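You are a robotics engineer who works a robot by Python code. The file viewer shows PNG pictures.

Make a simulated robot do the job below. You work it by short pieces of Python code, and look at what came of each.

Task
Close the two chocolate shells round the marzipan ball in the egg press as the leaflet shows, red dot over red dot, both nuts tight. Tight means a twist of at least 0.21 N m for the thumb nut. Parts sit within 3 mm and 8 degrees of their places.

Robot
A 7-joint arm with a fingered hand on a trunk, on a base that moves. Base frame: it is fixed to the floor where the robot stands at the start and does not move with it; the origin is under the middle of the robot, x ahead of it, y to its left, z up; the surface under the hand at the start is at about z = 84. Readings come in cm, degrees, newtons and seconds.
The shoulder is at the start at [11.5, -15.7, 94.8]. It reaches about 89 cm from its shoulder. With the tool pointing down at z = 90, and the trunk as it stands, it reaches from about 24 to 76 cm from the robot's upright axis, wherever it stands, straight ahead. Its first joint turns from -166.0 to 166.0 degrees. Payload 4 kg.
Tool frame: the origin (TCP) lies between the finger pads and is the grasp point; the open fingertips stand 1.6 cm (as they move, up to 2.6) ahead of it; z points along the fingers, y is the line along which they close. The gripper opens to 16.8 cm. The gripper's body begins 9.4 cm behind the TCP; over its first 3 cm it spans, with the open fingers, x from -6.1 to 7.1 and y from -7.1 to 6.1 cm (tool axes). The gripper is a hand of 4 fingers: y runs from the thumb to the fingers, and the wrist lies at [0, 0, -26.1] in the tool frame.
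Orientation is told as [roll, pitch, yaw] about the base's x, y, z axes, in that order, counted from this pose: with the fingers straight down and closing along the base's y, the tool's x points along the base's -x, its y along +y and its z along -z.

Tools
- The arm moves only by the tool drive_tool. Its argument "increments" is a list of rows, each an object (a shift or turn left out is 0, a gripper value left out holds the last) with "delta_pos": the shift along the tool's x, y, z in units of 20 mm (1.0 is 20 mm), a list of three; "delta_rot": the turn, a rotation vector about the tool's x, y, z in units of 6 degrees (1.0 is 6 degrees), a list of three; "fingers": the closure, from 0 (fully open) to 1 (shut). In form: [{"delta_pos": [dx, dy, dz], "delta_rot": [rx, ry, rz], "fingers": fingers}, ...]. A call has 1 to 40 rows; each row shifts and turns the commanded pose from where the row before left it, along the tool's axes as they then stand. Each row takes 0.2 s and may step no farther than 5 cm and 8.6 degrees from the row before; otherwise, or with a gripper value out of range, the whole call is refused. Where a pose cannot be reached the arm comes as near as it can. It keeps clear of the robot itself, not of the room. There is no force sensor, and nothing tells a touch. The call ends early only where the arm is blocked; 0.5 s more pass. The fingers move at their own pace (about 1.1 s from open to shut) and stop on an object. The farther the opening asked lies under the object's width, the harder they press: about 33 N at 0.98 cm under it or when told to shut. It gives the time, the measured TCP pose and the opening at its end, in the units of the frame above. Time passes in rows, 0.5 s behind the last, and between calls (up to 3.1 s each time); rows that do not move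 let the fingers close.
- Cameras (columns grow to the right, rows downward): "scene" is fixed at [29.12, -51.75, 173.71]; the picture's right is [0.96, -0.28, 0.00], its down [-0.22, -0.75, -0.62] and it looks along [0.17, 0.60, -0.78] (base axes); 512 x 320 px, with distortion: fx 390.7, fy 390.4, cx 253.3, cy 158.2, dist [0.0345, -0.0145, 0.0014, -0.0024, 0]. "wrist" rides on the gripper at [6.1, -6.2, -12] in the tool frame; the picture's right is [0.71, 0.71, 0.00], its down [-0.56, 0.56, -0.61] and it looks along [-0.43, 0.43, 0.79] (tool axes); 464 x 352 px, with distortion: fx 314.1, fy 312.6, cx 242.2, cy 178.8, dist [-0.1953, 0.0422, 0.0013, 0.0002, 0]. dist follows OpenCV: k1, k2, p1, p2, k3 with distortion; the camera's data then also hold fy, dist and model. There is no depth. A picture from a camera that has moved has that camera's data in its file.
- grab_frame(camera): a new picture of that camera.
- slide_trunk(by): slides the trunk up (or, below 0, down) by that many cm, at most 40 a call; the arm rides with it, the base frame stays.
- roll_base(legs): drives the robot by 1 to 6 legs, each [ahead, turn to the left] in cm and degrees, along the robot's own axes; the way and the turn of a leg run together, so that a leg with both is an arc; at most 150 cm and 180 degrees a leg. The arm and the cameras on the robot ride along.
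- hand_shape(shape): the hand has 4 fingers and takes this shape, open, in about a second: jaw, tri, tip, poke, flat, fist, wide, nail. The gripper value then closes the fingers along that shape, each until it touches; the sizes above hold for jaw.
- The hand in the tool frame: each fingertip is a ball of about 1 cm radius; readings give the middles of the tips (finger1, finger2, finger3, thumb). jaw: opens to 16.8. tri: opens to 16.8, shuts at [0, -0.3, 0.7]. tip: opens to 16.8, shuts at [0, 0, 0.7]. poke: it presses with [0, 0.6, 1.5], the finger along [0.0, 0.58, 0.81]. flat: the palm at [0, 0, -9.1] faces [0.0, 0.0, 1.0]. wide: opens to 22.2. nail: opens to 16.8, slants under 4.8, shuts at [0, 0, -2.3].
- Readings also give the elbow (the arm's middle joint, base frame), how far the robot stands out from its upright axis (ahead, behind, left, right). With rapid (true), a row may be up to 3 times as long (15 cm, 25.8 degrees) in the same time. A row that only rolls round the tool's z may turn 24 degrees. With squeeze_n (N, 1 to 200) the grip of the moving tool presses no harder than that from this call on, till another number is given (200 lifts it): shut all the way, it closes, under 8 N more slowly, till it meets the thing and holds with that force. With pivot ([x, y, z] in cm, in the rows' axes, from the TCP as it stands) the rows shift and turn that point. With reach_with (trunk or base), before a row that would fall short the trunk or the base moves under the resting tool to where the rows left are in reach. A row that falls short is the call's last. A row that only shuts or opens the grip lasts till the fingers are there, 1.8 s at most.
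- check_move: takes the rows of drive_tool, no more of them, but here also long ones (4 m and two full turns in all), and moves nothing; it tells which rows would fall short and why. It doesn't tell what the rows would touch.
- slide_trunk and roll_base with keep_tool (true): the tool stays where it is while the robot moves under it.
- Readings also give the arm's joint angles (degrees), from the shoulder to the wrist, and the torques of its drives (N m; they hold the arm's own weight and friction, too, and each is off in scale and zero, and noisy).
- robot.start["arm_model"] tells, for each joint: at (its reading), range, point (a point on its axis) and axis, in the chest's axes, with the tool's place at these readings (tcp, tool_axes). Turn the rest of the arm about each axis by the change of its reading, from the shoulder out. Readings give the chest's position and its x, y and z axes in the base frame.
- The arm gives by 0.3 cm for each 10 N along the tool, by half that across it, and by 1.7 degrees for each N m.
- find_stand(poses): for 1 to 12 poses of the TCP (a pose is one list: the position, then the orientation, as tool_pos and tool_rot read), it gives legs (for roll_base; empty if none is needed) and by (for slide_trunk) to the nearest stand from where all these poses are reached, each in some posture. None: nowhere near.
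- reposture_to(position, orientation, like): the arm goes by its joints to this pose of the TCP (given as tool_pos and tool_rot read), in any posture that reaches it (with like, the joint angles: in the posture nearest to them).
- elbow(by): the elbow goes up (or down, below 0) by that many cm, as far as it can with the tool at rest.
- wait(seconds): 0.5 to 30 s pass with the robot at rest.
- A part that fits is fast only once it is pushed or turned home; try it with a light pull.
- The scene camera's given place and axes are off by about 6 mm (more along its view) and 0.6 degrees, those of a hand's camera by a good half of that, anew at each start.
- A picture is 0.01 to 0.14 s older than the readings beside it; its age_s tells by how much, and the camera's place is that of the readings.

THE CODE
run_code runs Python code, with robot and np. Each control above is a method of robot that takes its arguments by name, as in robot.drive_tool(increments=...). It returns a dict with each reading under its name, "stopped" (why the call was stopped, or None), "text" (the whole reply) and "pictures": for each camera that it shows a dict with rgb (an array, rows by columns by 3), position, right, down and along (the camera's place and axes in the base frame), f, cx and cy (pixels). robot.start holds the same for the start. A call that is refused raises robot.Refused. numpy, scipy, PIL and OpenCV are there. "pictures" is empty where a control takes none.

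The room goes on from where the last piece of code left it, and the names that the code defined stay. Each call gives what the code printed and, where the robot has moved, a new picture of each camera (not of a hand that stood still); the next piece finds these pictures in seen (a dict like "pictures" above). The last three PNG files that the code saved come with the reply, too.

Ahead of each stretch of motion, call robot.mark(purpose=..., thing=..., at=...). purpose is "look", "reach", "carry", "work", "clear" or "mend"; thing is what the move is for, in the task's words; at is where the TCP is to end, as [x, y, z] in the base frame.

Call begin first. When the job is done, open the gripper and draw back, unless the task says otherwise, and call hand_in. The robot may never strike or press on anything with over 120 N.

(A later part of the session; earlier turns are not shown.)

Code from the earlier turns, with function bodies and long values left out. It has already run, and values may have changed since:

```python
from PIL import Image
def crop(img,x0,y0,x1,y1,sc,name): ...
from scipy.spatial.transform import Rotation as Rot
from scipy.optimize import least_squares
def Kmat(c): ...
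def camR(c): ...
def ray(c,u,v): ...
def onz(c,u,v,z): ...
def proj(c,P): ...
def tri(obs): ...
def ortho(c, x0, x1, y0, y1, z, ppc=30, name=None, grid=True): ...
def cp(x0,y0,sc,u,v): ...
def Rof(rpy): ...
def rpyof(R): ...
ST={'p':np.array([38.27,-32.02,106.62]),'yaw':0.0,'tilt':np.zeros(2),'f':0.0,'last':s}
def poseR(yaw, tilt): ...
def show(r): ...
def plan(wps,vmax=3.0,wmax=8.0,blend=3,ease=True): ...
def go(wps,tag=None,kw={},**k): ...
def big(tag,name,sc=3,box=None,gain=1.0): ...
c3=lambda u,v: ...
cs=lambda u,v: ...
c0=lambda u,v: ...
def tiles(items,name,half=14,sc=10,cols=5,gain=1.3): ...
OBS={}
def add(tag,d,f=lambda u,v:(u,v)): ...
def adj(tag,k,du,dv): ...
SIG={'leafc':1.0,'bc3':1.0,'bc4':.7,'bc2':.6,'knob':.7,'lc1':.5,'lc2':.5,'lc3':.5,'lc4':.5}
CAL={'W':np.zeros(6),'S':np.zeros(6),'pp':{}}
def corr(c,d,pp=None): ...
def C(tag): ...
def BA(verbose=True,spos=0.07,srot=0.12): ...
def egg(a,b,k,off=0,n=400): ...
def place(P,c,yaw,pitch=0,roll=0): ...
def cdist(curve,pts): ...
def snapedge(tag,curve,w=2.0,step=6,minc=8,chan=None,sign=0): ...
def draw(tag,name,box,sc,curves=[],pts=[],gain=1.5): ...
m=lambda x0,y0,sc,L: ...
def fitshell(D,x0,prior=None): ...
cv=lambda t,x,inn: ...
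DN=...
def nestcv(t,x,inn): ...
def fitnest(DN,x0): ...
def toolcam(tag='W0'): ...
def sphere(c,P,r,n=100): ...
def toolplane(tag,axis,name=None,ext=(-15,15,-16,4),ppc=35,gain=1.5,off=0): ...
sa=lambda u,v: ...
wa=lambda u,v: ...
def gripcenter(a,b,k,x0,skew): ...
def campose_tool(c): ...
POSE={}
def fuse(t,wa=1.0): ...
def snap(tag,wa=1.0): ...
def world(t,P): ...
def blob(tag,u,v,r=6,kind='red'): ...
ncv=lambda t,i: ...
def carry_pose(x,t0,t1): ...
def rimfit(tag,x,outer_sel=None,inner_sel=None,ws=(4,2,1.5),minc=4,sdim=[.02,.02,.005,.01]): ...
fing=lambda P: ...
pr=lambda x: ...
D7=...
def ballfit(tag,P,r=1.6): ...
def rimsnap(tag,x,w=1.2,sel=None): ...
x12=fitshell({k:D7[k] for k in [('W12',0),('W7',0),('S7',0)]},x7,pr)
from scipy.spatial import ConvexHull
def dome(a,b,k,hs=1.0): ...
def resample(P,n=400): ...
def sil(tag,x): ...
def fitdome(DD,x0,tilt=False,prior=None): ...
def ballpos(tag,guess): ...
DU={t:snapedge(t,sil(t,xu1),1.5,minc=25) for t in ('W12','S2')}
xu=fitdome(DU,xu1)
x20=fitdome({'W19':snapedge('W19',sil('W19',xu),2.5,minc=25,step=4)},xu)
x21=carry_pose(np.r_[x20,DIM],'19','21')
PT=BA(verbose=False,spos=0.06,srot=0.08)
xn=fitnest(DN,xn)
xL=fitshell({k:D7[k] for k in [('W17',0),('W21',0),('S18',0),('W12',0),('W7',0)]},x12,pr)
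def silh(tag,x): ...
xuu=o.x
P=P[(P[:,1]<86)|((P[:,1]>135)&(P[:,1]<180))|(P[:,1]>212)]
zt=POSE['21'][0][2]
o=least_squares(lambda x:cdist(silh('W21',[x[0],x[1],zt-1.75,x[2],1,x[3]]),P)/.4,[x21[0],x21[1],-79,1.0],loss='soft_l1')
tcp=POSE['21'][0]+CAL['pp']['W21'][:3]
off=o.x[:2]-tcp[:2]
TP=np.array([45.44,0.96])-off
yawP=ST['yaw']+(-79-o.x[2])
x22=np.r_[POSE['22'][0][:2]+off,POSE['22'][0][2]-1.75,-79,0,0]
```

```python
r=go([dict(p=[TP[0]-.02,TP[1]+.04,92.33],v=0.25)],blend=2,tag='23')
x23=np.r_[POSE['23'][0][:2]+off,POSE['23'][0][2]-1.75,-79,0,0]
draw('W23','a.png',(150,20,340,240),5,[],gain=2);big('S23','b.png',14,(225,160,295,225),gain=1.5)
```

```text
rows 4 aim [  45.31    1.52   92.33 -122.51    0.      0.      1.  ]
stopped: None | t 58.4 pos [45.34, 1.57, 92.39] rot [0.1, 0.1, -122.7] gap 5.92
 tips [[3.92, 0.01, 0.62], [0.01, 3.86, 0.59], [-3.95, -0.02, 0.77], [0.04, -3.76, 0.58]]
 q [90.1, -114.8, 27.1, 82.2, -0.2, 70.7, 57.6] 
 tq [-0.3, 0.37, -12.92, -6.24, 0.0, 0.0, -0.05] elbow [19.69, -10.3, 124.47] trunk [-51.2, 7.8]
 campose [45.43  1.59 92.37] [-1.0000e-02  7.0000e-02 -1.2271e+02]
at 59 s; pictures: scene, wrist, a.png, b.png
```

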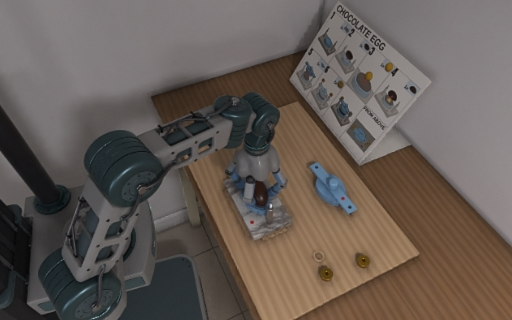

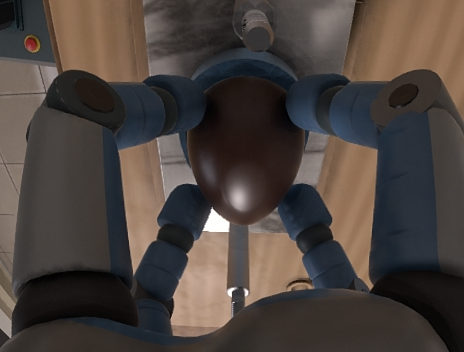

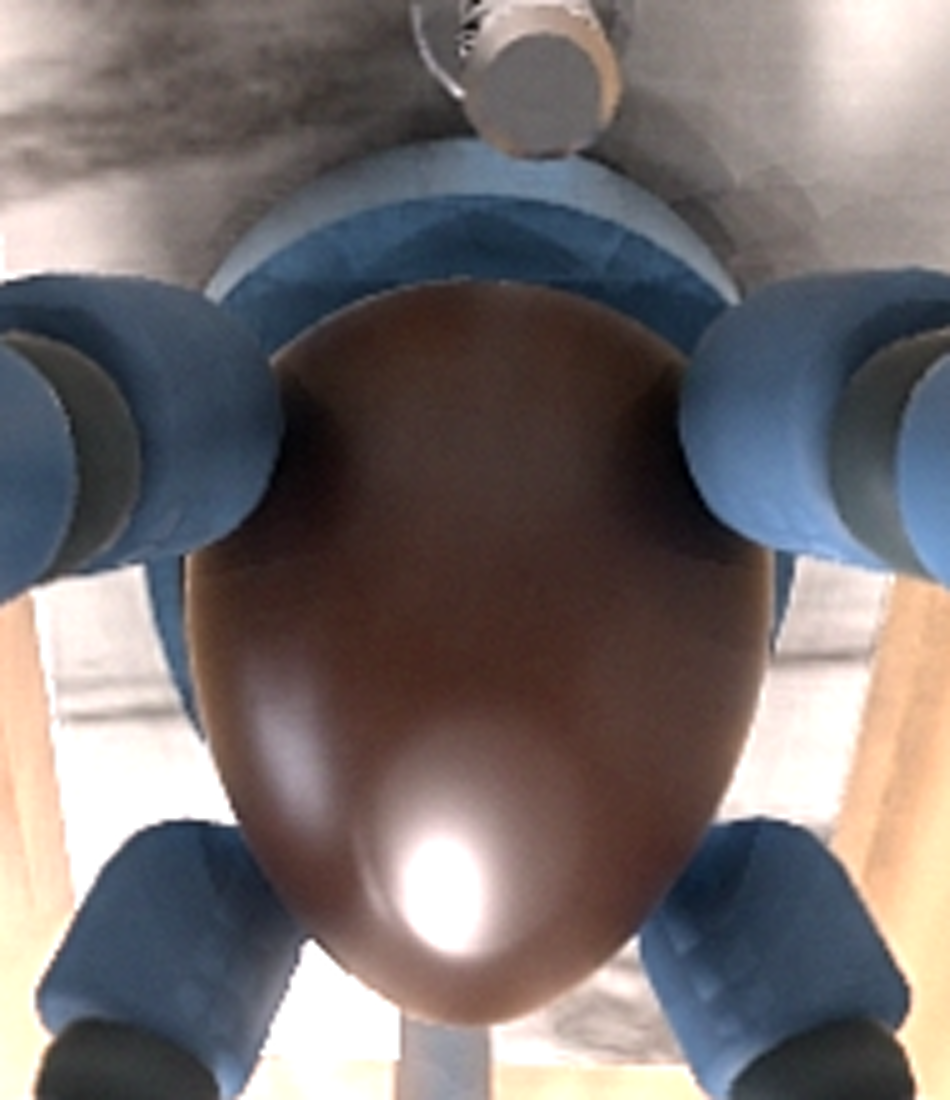

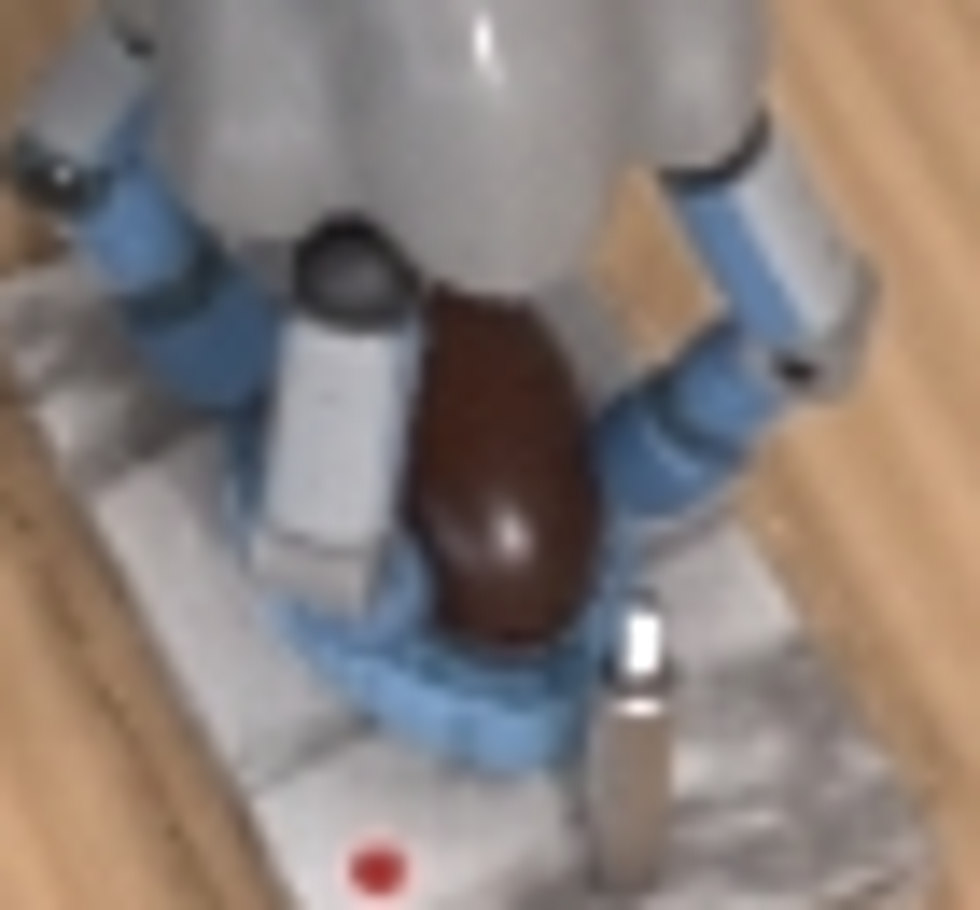

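```python
robot.mark(purpose='clear',thing='upper chocolate shell',at=[45.31,1.52,99.3])
r=go([dict(f=0.55,n=3),dict(p=[45.31,1.52,94],v=1.0),dict(p=[45.31,1.52,99.3],v=2.4)],blend=2,tag='24')
x24=np.r_[45.44,0.97,90.6,-79,0,0]
draw('W24','a.png',(150,0,340,200),5,[sil('W24',x24),ncv('W24',0)],gain=1.8);big('S24','b.png',14,(225,160,295,225),gain=1.5)
```

```text
rows 8 aim [  45.31    1.52   99.3  -122.51    0.      0.      0.55]
stopped: None | t 61.0 pos [45.19, 1.41, 99.28] rot [0.1, 0.1, -122.7] gap 7.44
 tips [[4.76, 0.01, 0.68], [0.01, 4.69, 0.67], [-4.66, -0.03, 0.75], [-0.05, -4.74, 0.72]]
 q [87.8, -112.7, 23.4, 74.0, -0.6, 82.5, 58.2] 
 tq [-0.61, 0.72, -12.29, -6.56, 0.05, 0.02, -0.04] elbow [19.26, -10.87, 125.5] trunk [-51.2, 7.8]
 campose [45.22  1.5  99.29] [  -0.14    0.13 -122.64]
at 61 s; pictures: scene, wrist, a.png, b.png
```

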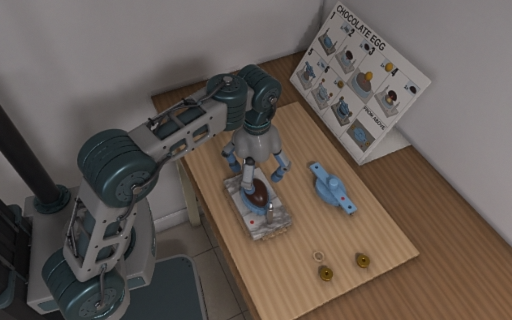

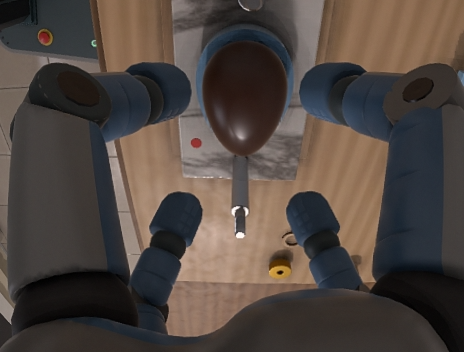

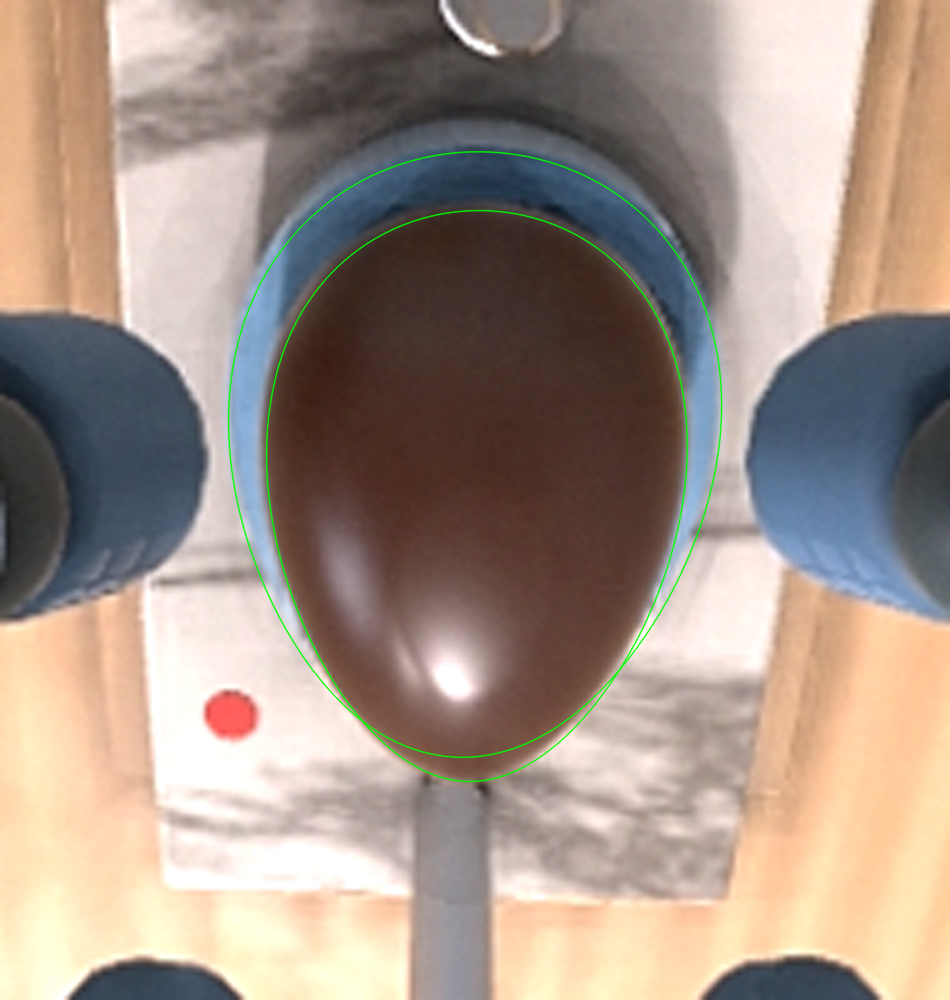

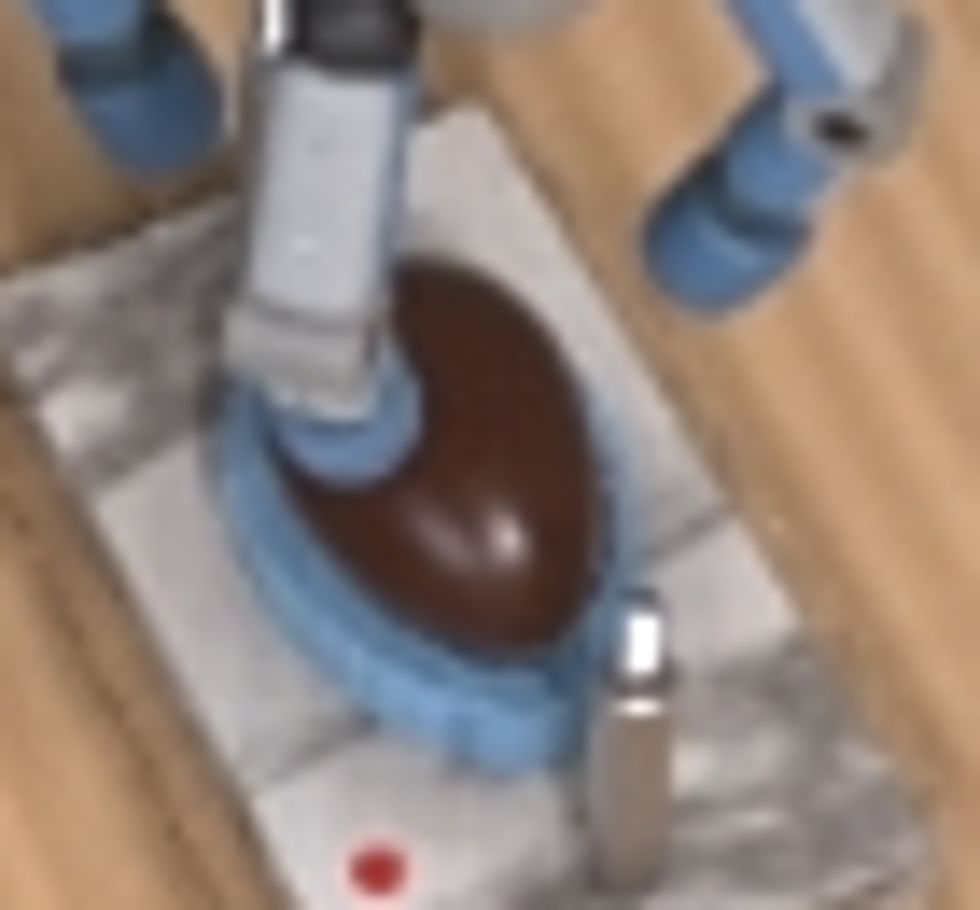

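```python
for offs in (15,20,25,30):
    Rr=poseR(-121.7+offs,[0,0]); print(offs,[np.round(proj(toolcam(),Rr.T@(PT[k]-np.r_[PT['knob'][:2],89.8]))[0]).tolist() for k in('lholeL','lholeR','ldot')])
K=(PT['lholeL']+PT['lholeR'])/2; print(K,PT['knob'])
robot.mark(purpose='reach',thing='press lid (by its knob)',at=[66.05,-1.15,89.8])
r=go([dict(p=[62.5,-0.7,99.0],yaw=-101,f=0.7),dict(p=[66.05,-1.15,95.5],yaw=-99,f=0.72,v=2.4),dict(p=[66.05,-1.15,93.2],v=1.3)],tag='25')
draw('W25','a.png',(0,0,464,352),3,[sphere(toolcam(),p,1.0) for p in r['fingertips']],[proj(C('W25'),[PT[k] for k in('lholeL','lholeR','ldot','knob','lc1','lc2','lc3','lc4')])]);
draw('S25','b.png',(225,160,295,225),14,[sil('S25',x24)])
print(r['text'])
```

```text
15 [[292.0, -4.0], [214.0, 240.0], [225.0, 209.0]]
20 [[307.0, 2.0], [205.0, 238.0], [219.0, 207.0]]
25 [[321.0, 8.0], [195.0, 235.0], [213.0, 206.0]]
30 [[334.0, 16.0], [186.0, 232.0], [207.0, 203.0]]
[66.02758903 -1.12479905 88.04830323] [66.08376728 -1.18359853 90.04108384]
rows 12 aim [ 66.05  -1.15  93.2  -99.     0.     0.     0.72]
stopped: None | t 63.6 pos [66.06, -1.28, 93.17] rot [0.0, -0.2, -99.3] gap 4.84
 tips [[3.27, 0.0, 0.64], [0.08, 3.4, 0.57], [-3.4, -0.04, 0.7], [0.0, -3.38, 0.54]]
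 q [43.8, -56.1, 42.5, 55.9, 1.4, 81.8, 20.2] 
 tq [0.43, -0.09, -15.9, -6.33, 0.05, -0.05, -0.03] elbow [37.71, -7.38, 119.77] trunk [-51.2, 7.8]
 campose [66.11 -1.41 93.23] [ -0.12  -0.21 -99.33]
time: 63.6
tool_pos: [66.06, -1.28, 93.17]
tool_rot: [0.0, -0.2, -99.3]
finger_gap: 4.84
shape: jaw
fingertips: [[3.27, 0.0, 0.64], [0.08, 3.4, 0.57], [-3.4, -0.04, 0.7], [0.0, -3.38, 0.54]]
joint angles: [43.8, -56.1, 42.5, 55.9, 1.4, 81.8, 20.2]
joint torques: [0.43, -0.09, -15.9, -6.33, 0.05, -0.05, -0.03]
elbow: [37.71, -7.38, 119.77]
joints allow a turn about the tool's z of: [150.0, -260.0]
trunk travel left (down, up): [-51.2, 7.8]
robot x, y, heading: [-0.13, 0.09, 0.0]
stands out: [74.2, 25.5, 26.7, 26.7]
chest position: [-0.04, 0.03, 102.9]
chest axes: [[1.0, 0.0, 0.0], [0.0, 1.0, 0.0], [0.0, 0.0, 1.0]]
at 64 s; pictures: scene, wrist, a.png, b.png
```

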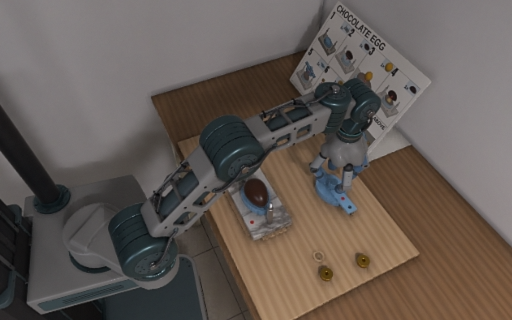

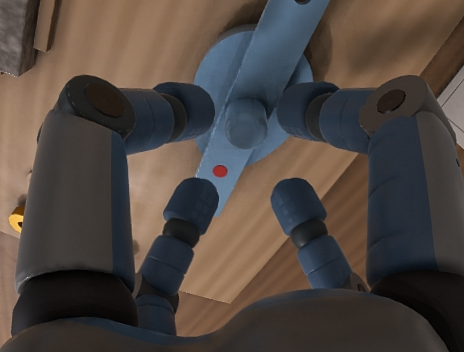

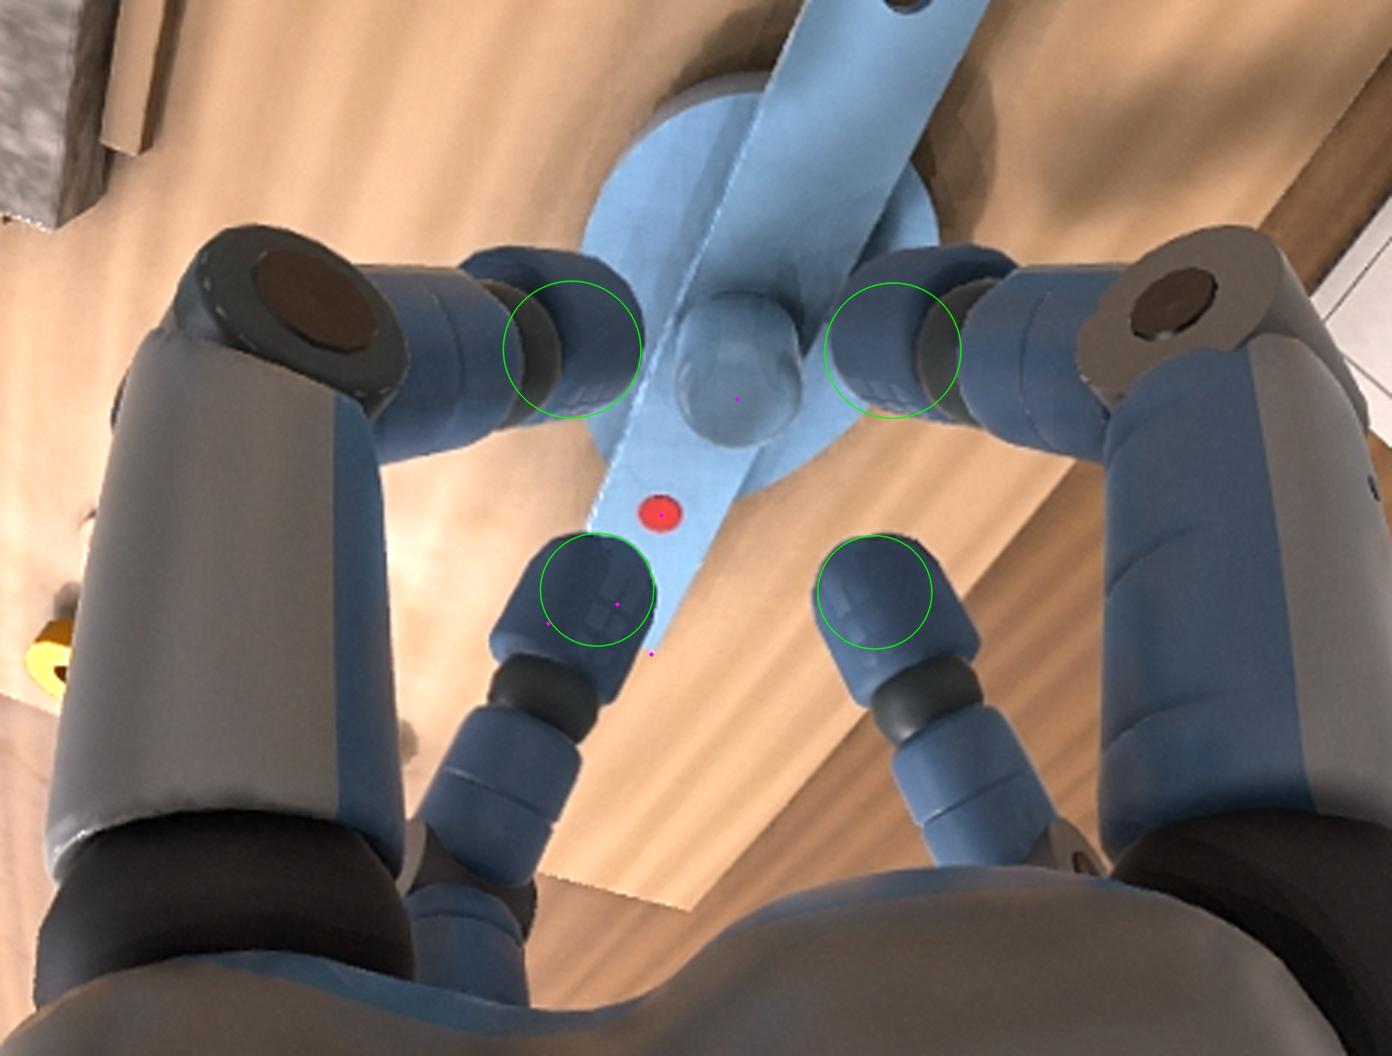

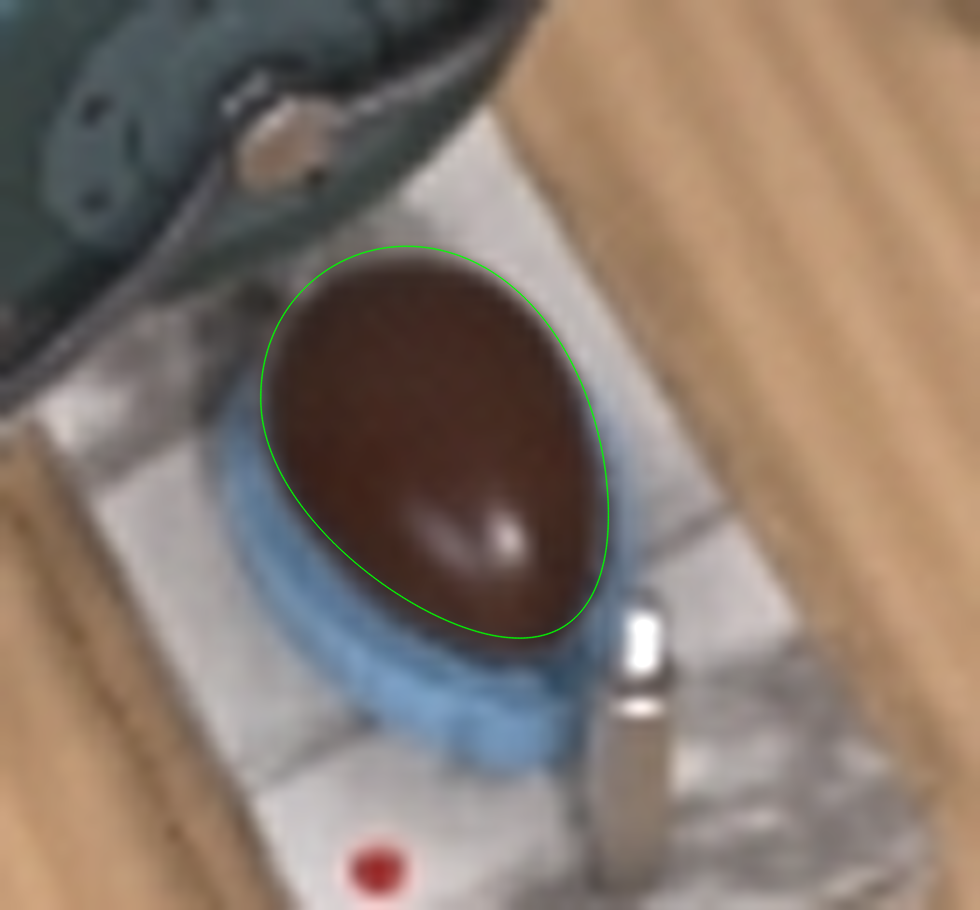

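```python
r=go([dict(p=[66.04,-1.12,91],f=0.77,v=1.1),dict(p=[66.04,-1.12,89.92],f=0.78,v=0.6)],blend=2)
snap('26',0.3)
r=go([dict(f=1.0),dict(n=1)],blend=1,kw=dict(squeeze_n=15),tag='27')
LP=[PT[k] for k in('lholeL','lholeR','ldot','knob','lc1','lc2','lc3','lc4')]
draw('W26','a.png',(0,0,464,352),3,[],[proj(C('W26'),LP)]);
draw('W27','b.png',(0,0,464,352),3,[],[proj(C('W27'),LP)]);
```

```text
rows 5 aim [ 66.04  -1.12  89.92 -99.     0.     0.     0.78]
stopped: None | t 65.1 pos [66.06, -1.2, 89.89] rot [0.1, -0.2, -99.3] gap 3.94
 tips [[2.66, 0.01, 0.48], [0.0, 2.57, 0.45], [-2.42, 0.01, 0.52], [0.05, -2.68, 0.62]]
 q [45.4, -58.1, 44.3, 59.2, 0.9, 76.6, 21.1] 
 tq [0.27, 0.36, -16.2, -6.16, -0.11, -0.02, 0.02] elbow [38.04, -7.4, 119.15] trunk [-51.2, 7.8]
 campose [66.05 -1.14 89.92] [-5.000e-02 -2.500e-01 -9.932e+01]
rows 2 aim [ 66.04  -1.12  89.92 -99.     0.     0.     1.  ]
stopped: None | t 66.7 pos [66.05, -1.21, 89.84] rot [0.0, -0.3, -99.5] gap 1.93
 tips [[1.92, -0.01, 0.58], [0.01, 1.82, 0.63], [-1.69, 0.03, 0.62], [0.01, -1.77, 0.59]]
 q [45.5, -58.1, 44.3, 59.3, 0.9, 76.5, 21.1] 
 tq [0.01, 0.43, -16.02, -6.18, 0.02, -0.01, -0.07] elbow [38.04, -7.4, 119.15] trunk [-51.2, 7.8]
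 campose [66.05 -1.14 89.88] [-4.000e-02 -2.400e-01 -9.932e+01]
at 67 s; pictures: scene, wrist, a.png, b.png
```

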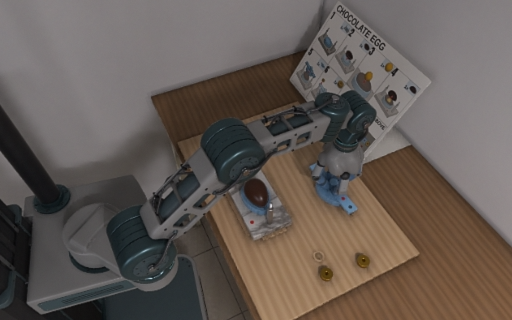

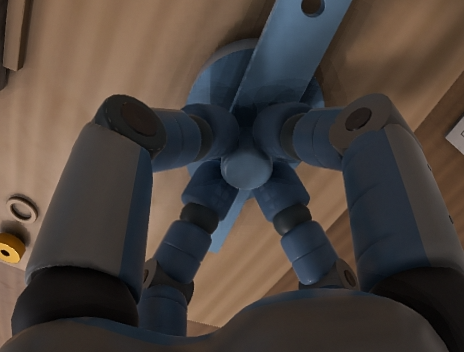

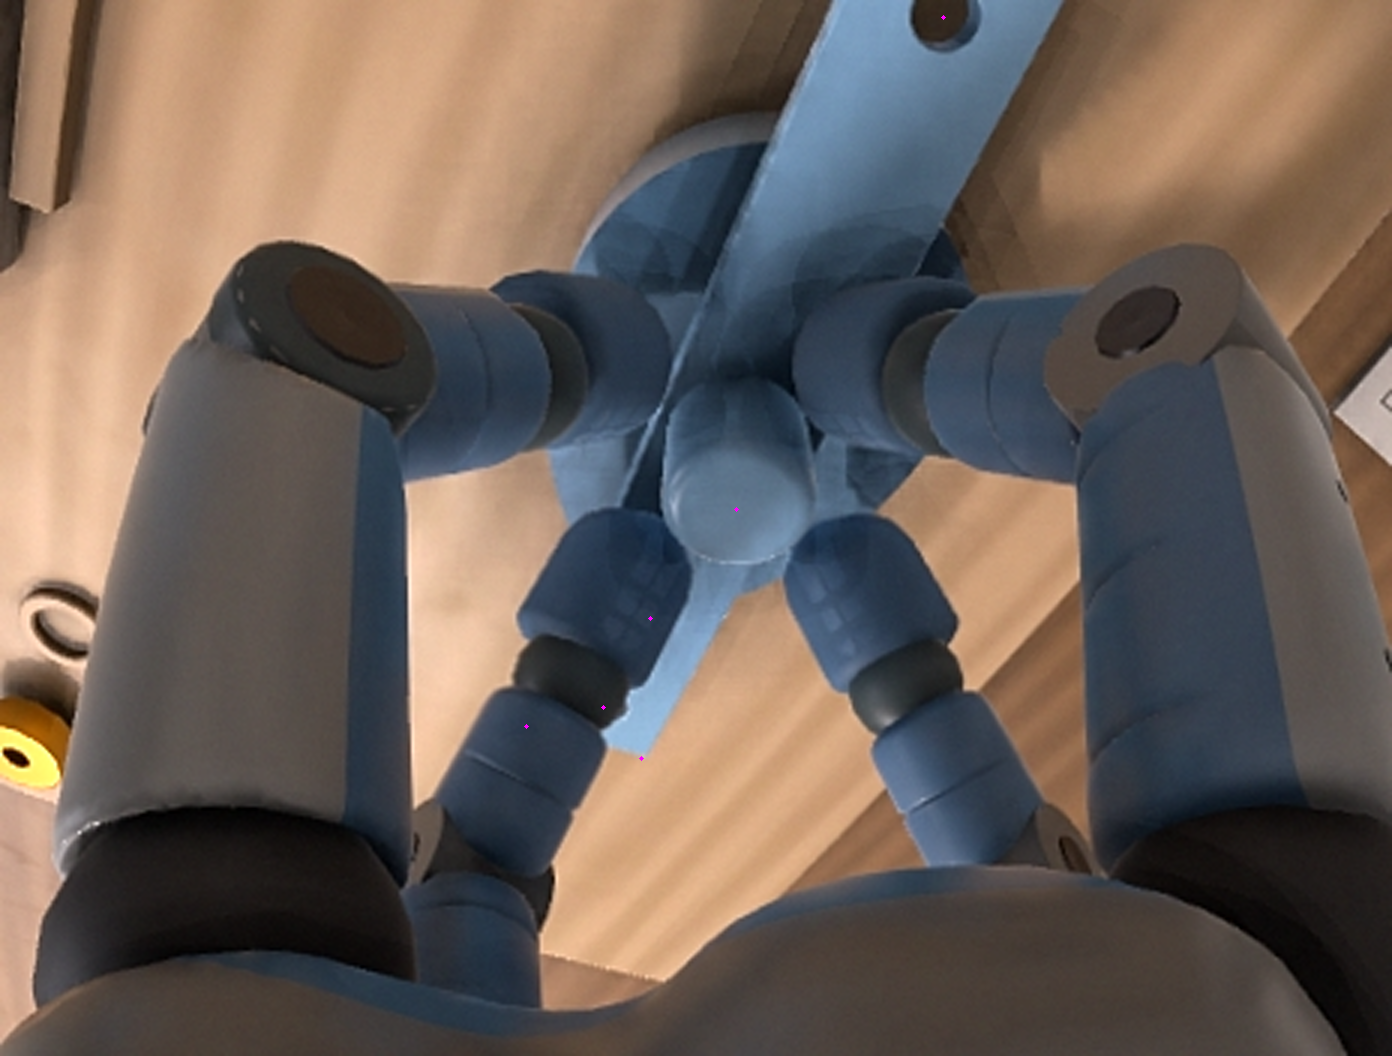

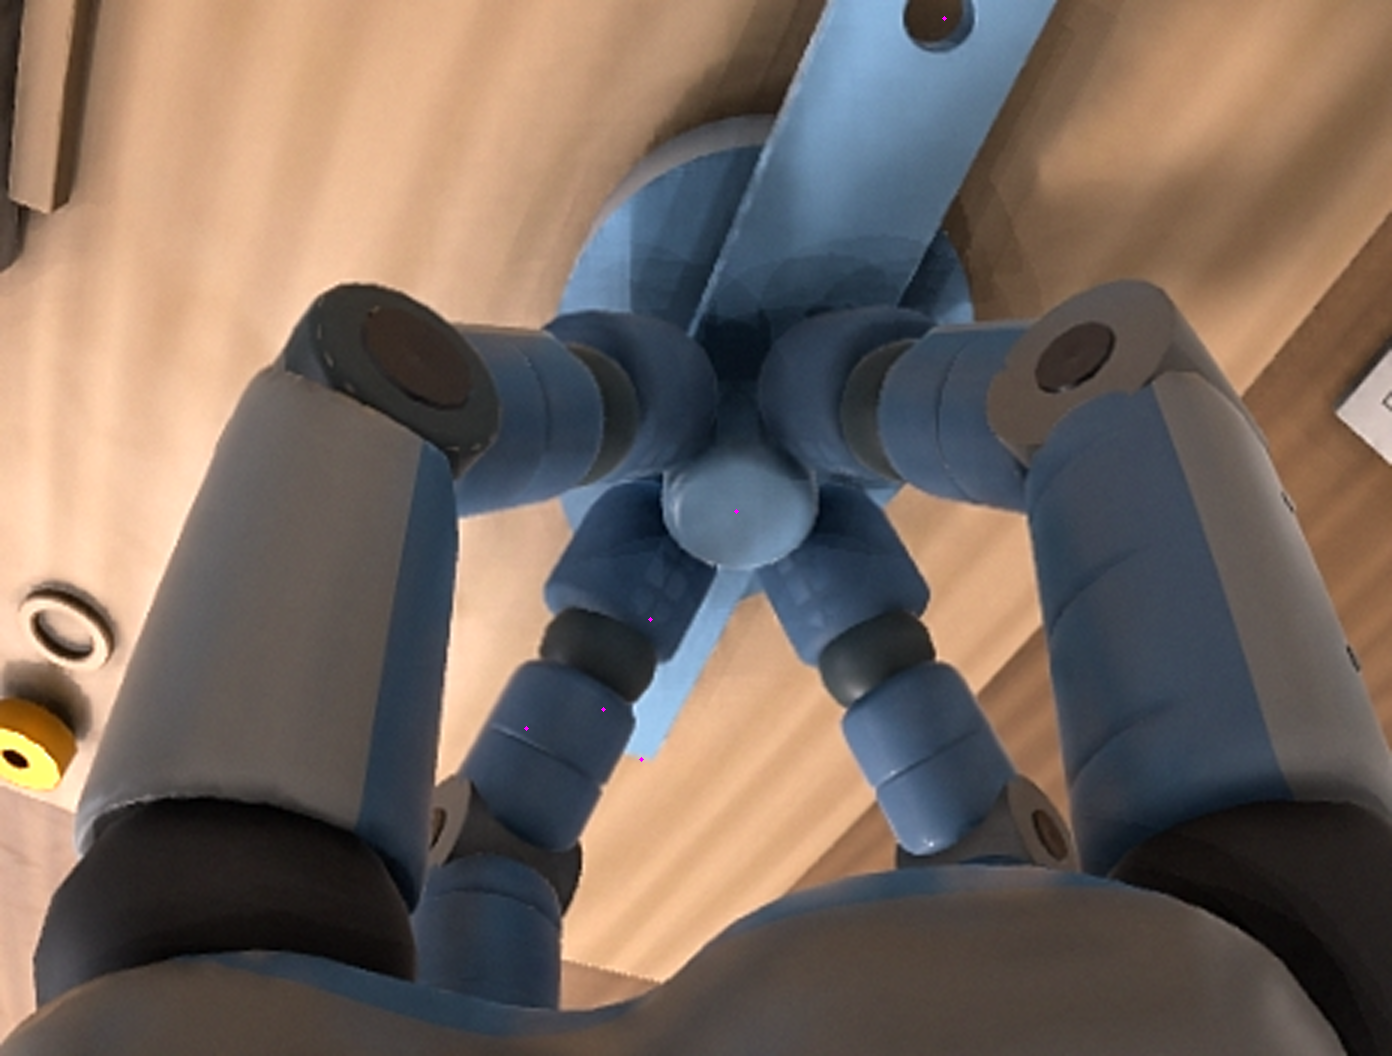

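```python
PC=(PT['tipR']+PT['tipL'])/2; print(PC)
robot.mark(purpose='carry',thing='press lid',at=[PC[0],PC[1],96.35])
r=go([dict(p=[66.04,-1.12,91.5],v=0.9),dict(p=[65.5,-1.1,95],v=2.2),dict(p=[59,-0.5,100.8]),dict(p=[47,0.75,100.8],yaw=-103.4),dict(p=[PC[0],PC[1],100.3],v=0.8)],tag='28')
fuse('28',0.2)
SP=[PT[k] for k in('tipL','tipR','shL','shR','bdot')]
draw('W28','a.png',(0,0,464,352),3,[],[proj(C('W28'),SP)]);draw('S28','b.png',(220,135,300,235),10,[],[proj(C('S28'),SP)]);
```

```text
[45.43214619  0.8969847  96.24770896]
rows 15 aim [  45.43    0.9   100.3  -103.4     0.      0.      1.  ]
stopped: None | t 70.2 pos [45.36, 0.71, 100.23] rot [-0.3, -0.1, -103.5] gap 1.94
 tips [[1.92, -0.01, 0.58], [0.01, 1.82, 0.63], [-1.69, 0.03, 0.62], [0.01, -1.77, 0.59]]
 q [63.8, -89.8, 7.4, 94.2, -0.2, 78.7, 39.6] 
 tq [0.21, 0.43, -9.47, -6.43, -0.11, -0.07, 0.03] elbow [19.51, -11.68, 128.5] trunk [-51.2, 7.8]
 campose [ 45.44   0.68 100.24] [  -0.21   -0.13 -103.54]
at 70 s; pictures: scene, wrist, a.png, b.png
```

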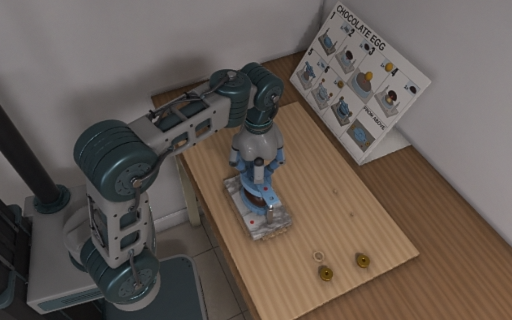

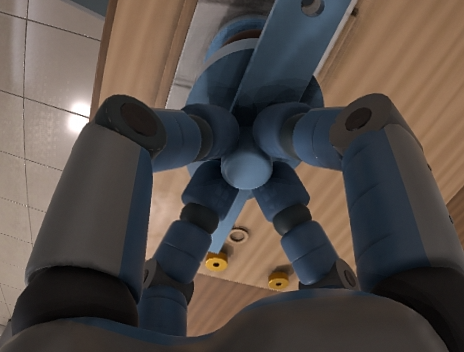

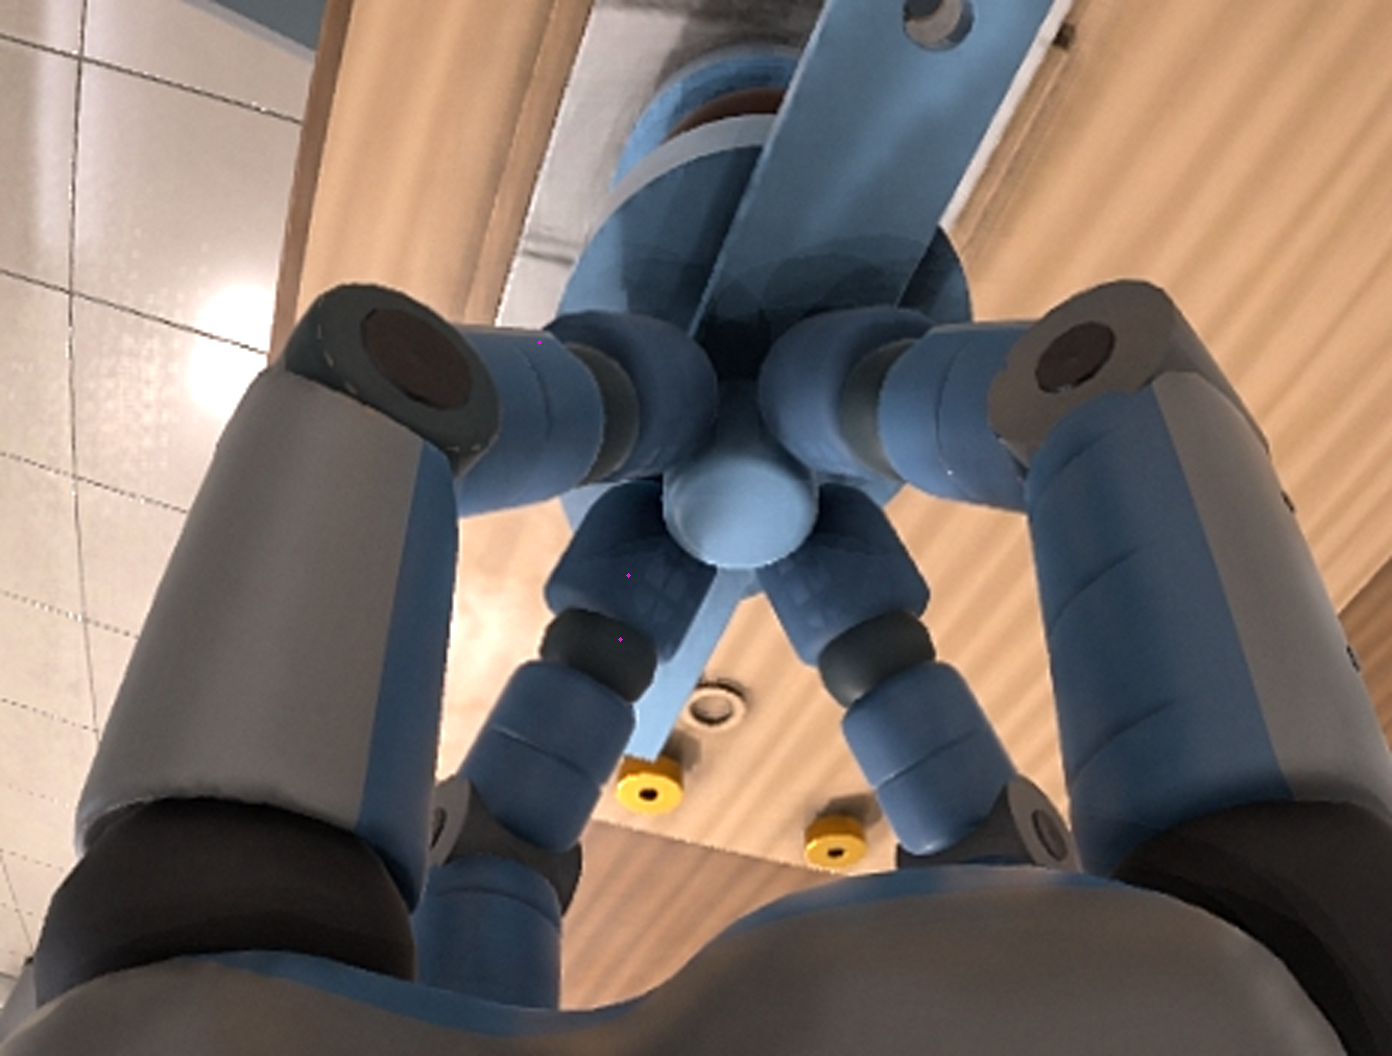

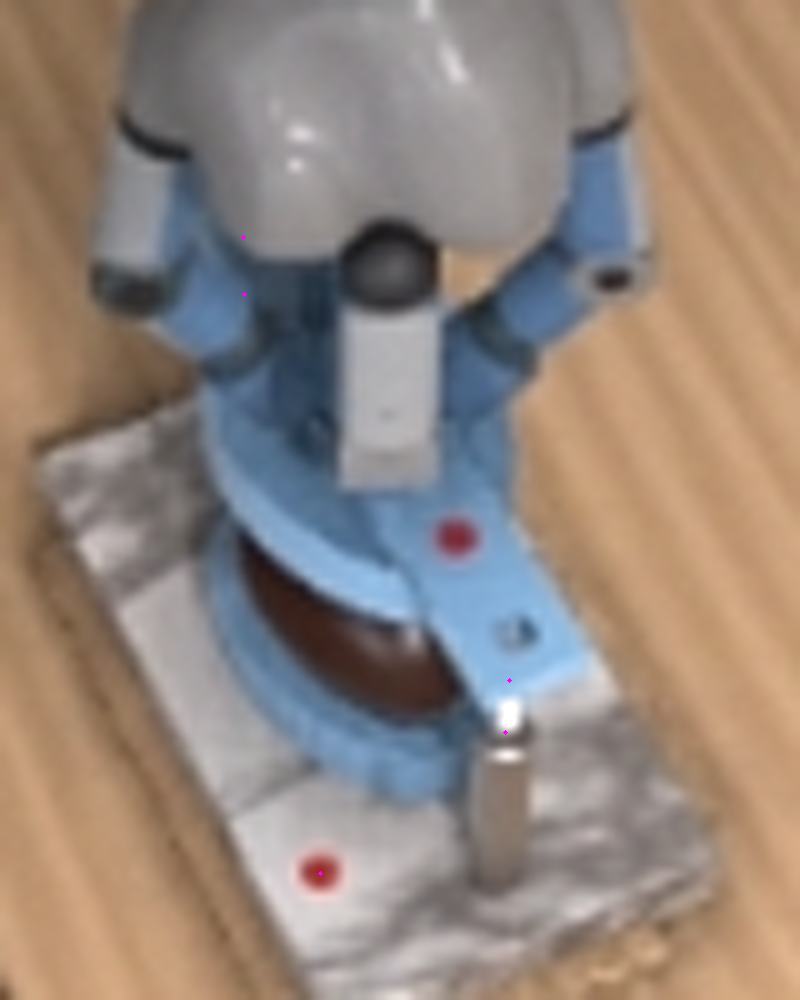

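```python
fuse('26',0.3);fuse('27',0.2);fuse('25',0.2)
ax=(PT['lholeR']-PT['lholeL']); HL=np.linalg.norm(ax)/2; ly=np.degrees(np.arctan2(ax[1],ax[0])); print(HL,ly)
Rl=Rot.from_euler('z',ly,degrees=True).as_matrix()
for k in('lc1','lc2','lc3','lc4','ldot','knob'): print(k,np.round(Rl.T@(PT[k]-K),2))
ims=[draw(t,None,(285,0,345,30),14,gain=1.6) for t in('W26','W28')]
Image.fromarray(np.vstack(ims)).save('a.png')
ims=[draw(t,None,(190,185,260,265),10,gain=1.2) for t in('W26','W28')]
Image.fromarray(np.hstack(ims)).save('b.png')
draw('S28','c.png',(255,180,287,218),25,[],[proj(C('S28'),SP)],gain=1.2);
```

```text
7.408579738190793 -76.69762788796825
lc1 [-8.7  1.4  0. ]
lc2 [-8.67 -1.42  0.  ]
lc3 [ 8.71 -1.39 -0.01]
lc4 [8.72 1.32 0.01]
ldot [4.49 0.06 0.01]
knob [0.07 0.04 1.99]
at 70 s; pictures: a.png, b.png, c.png
```

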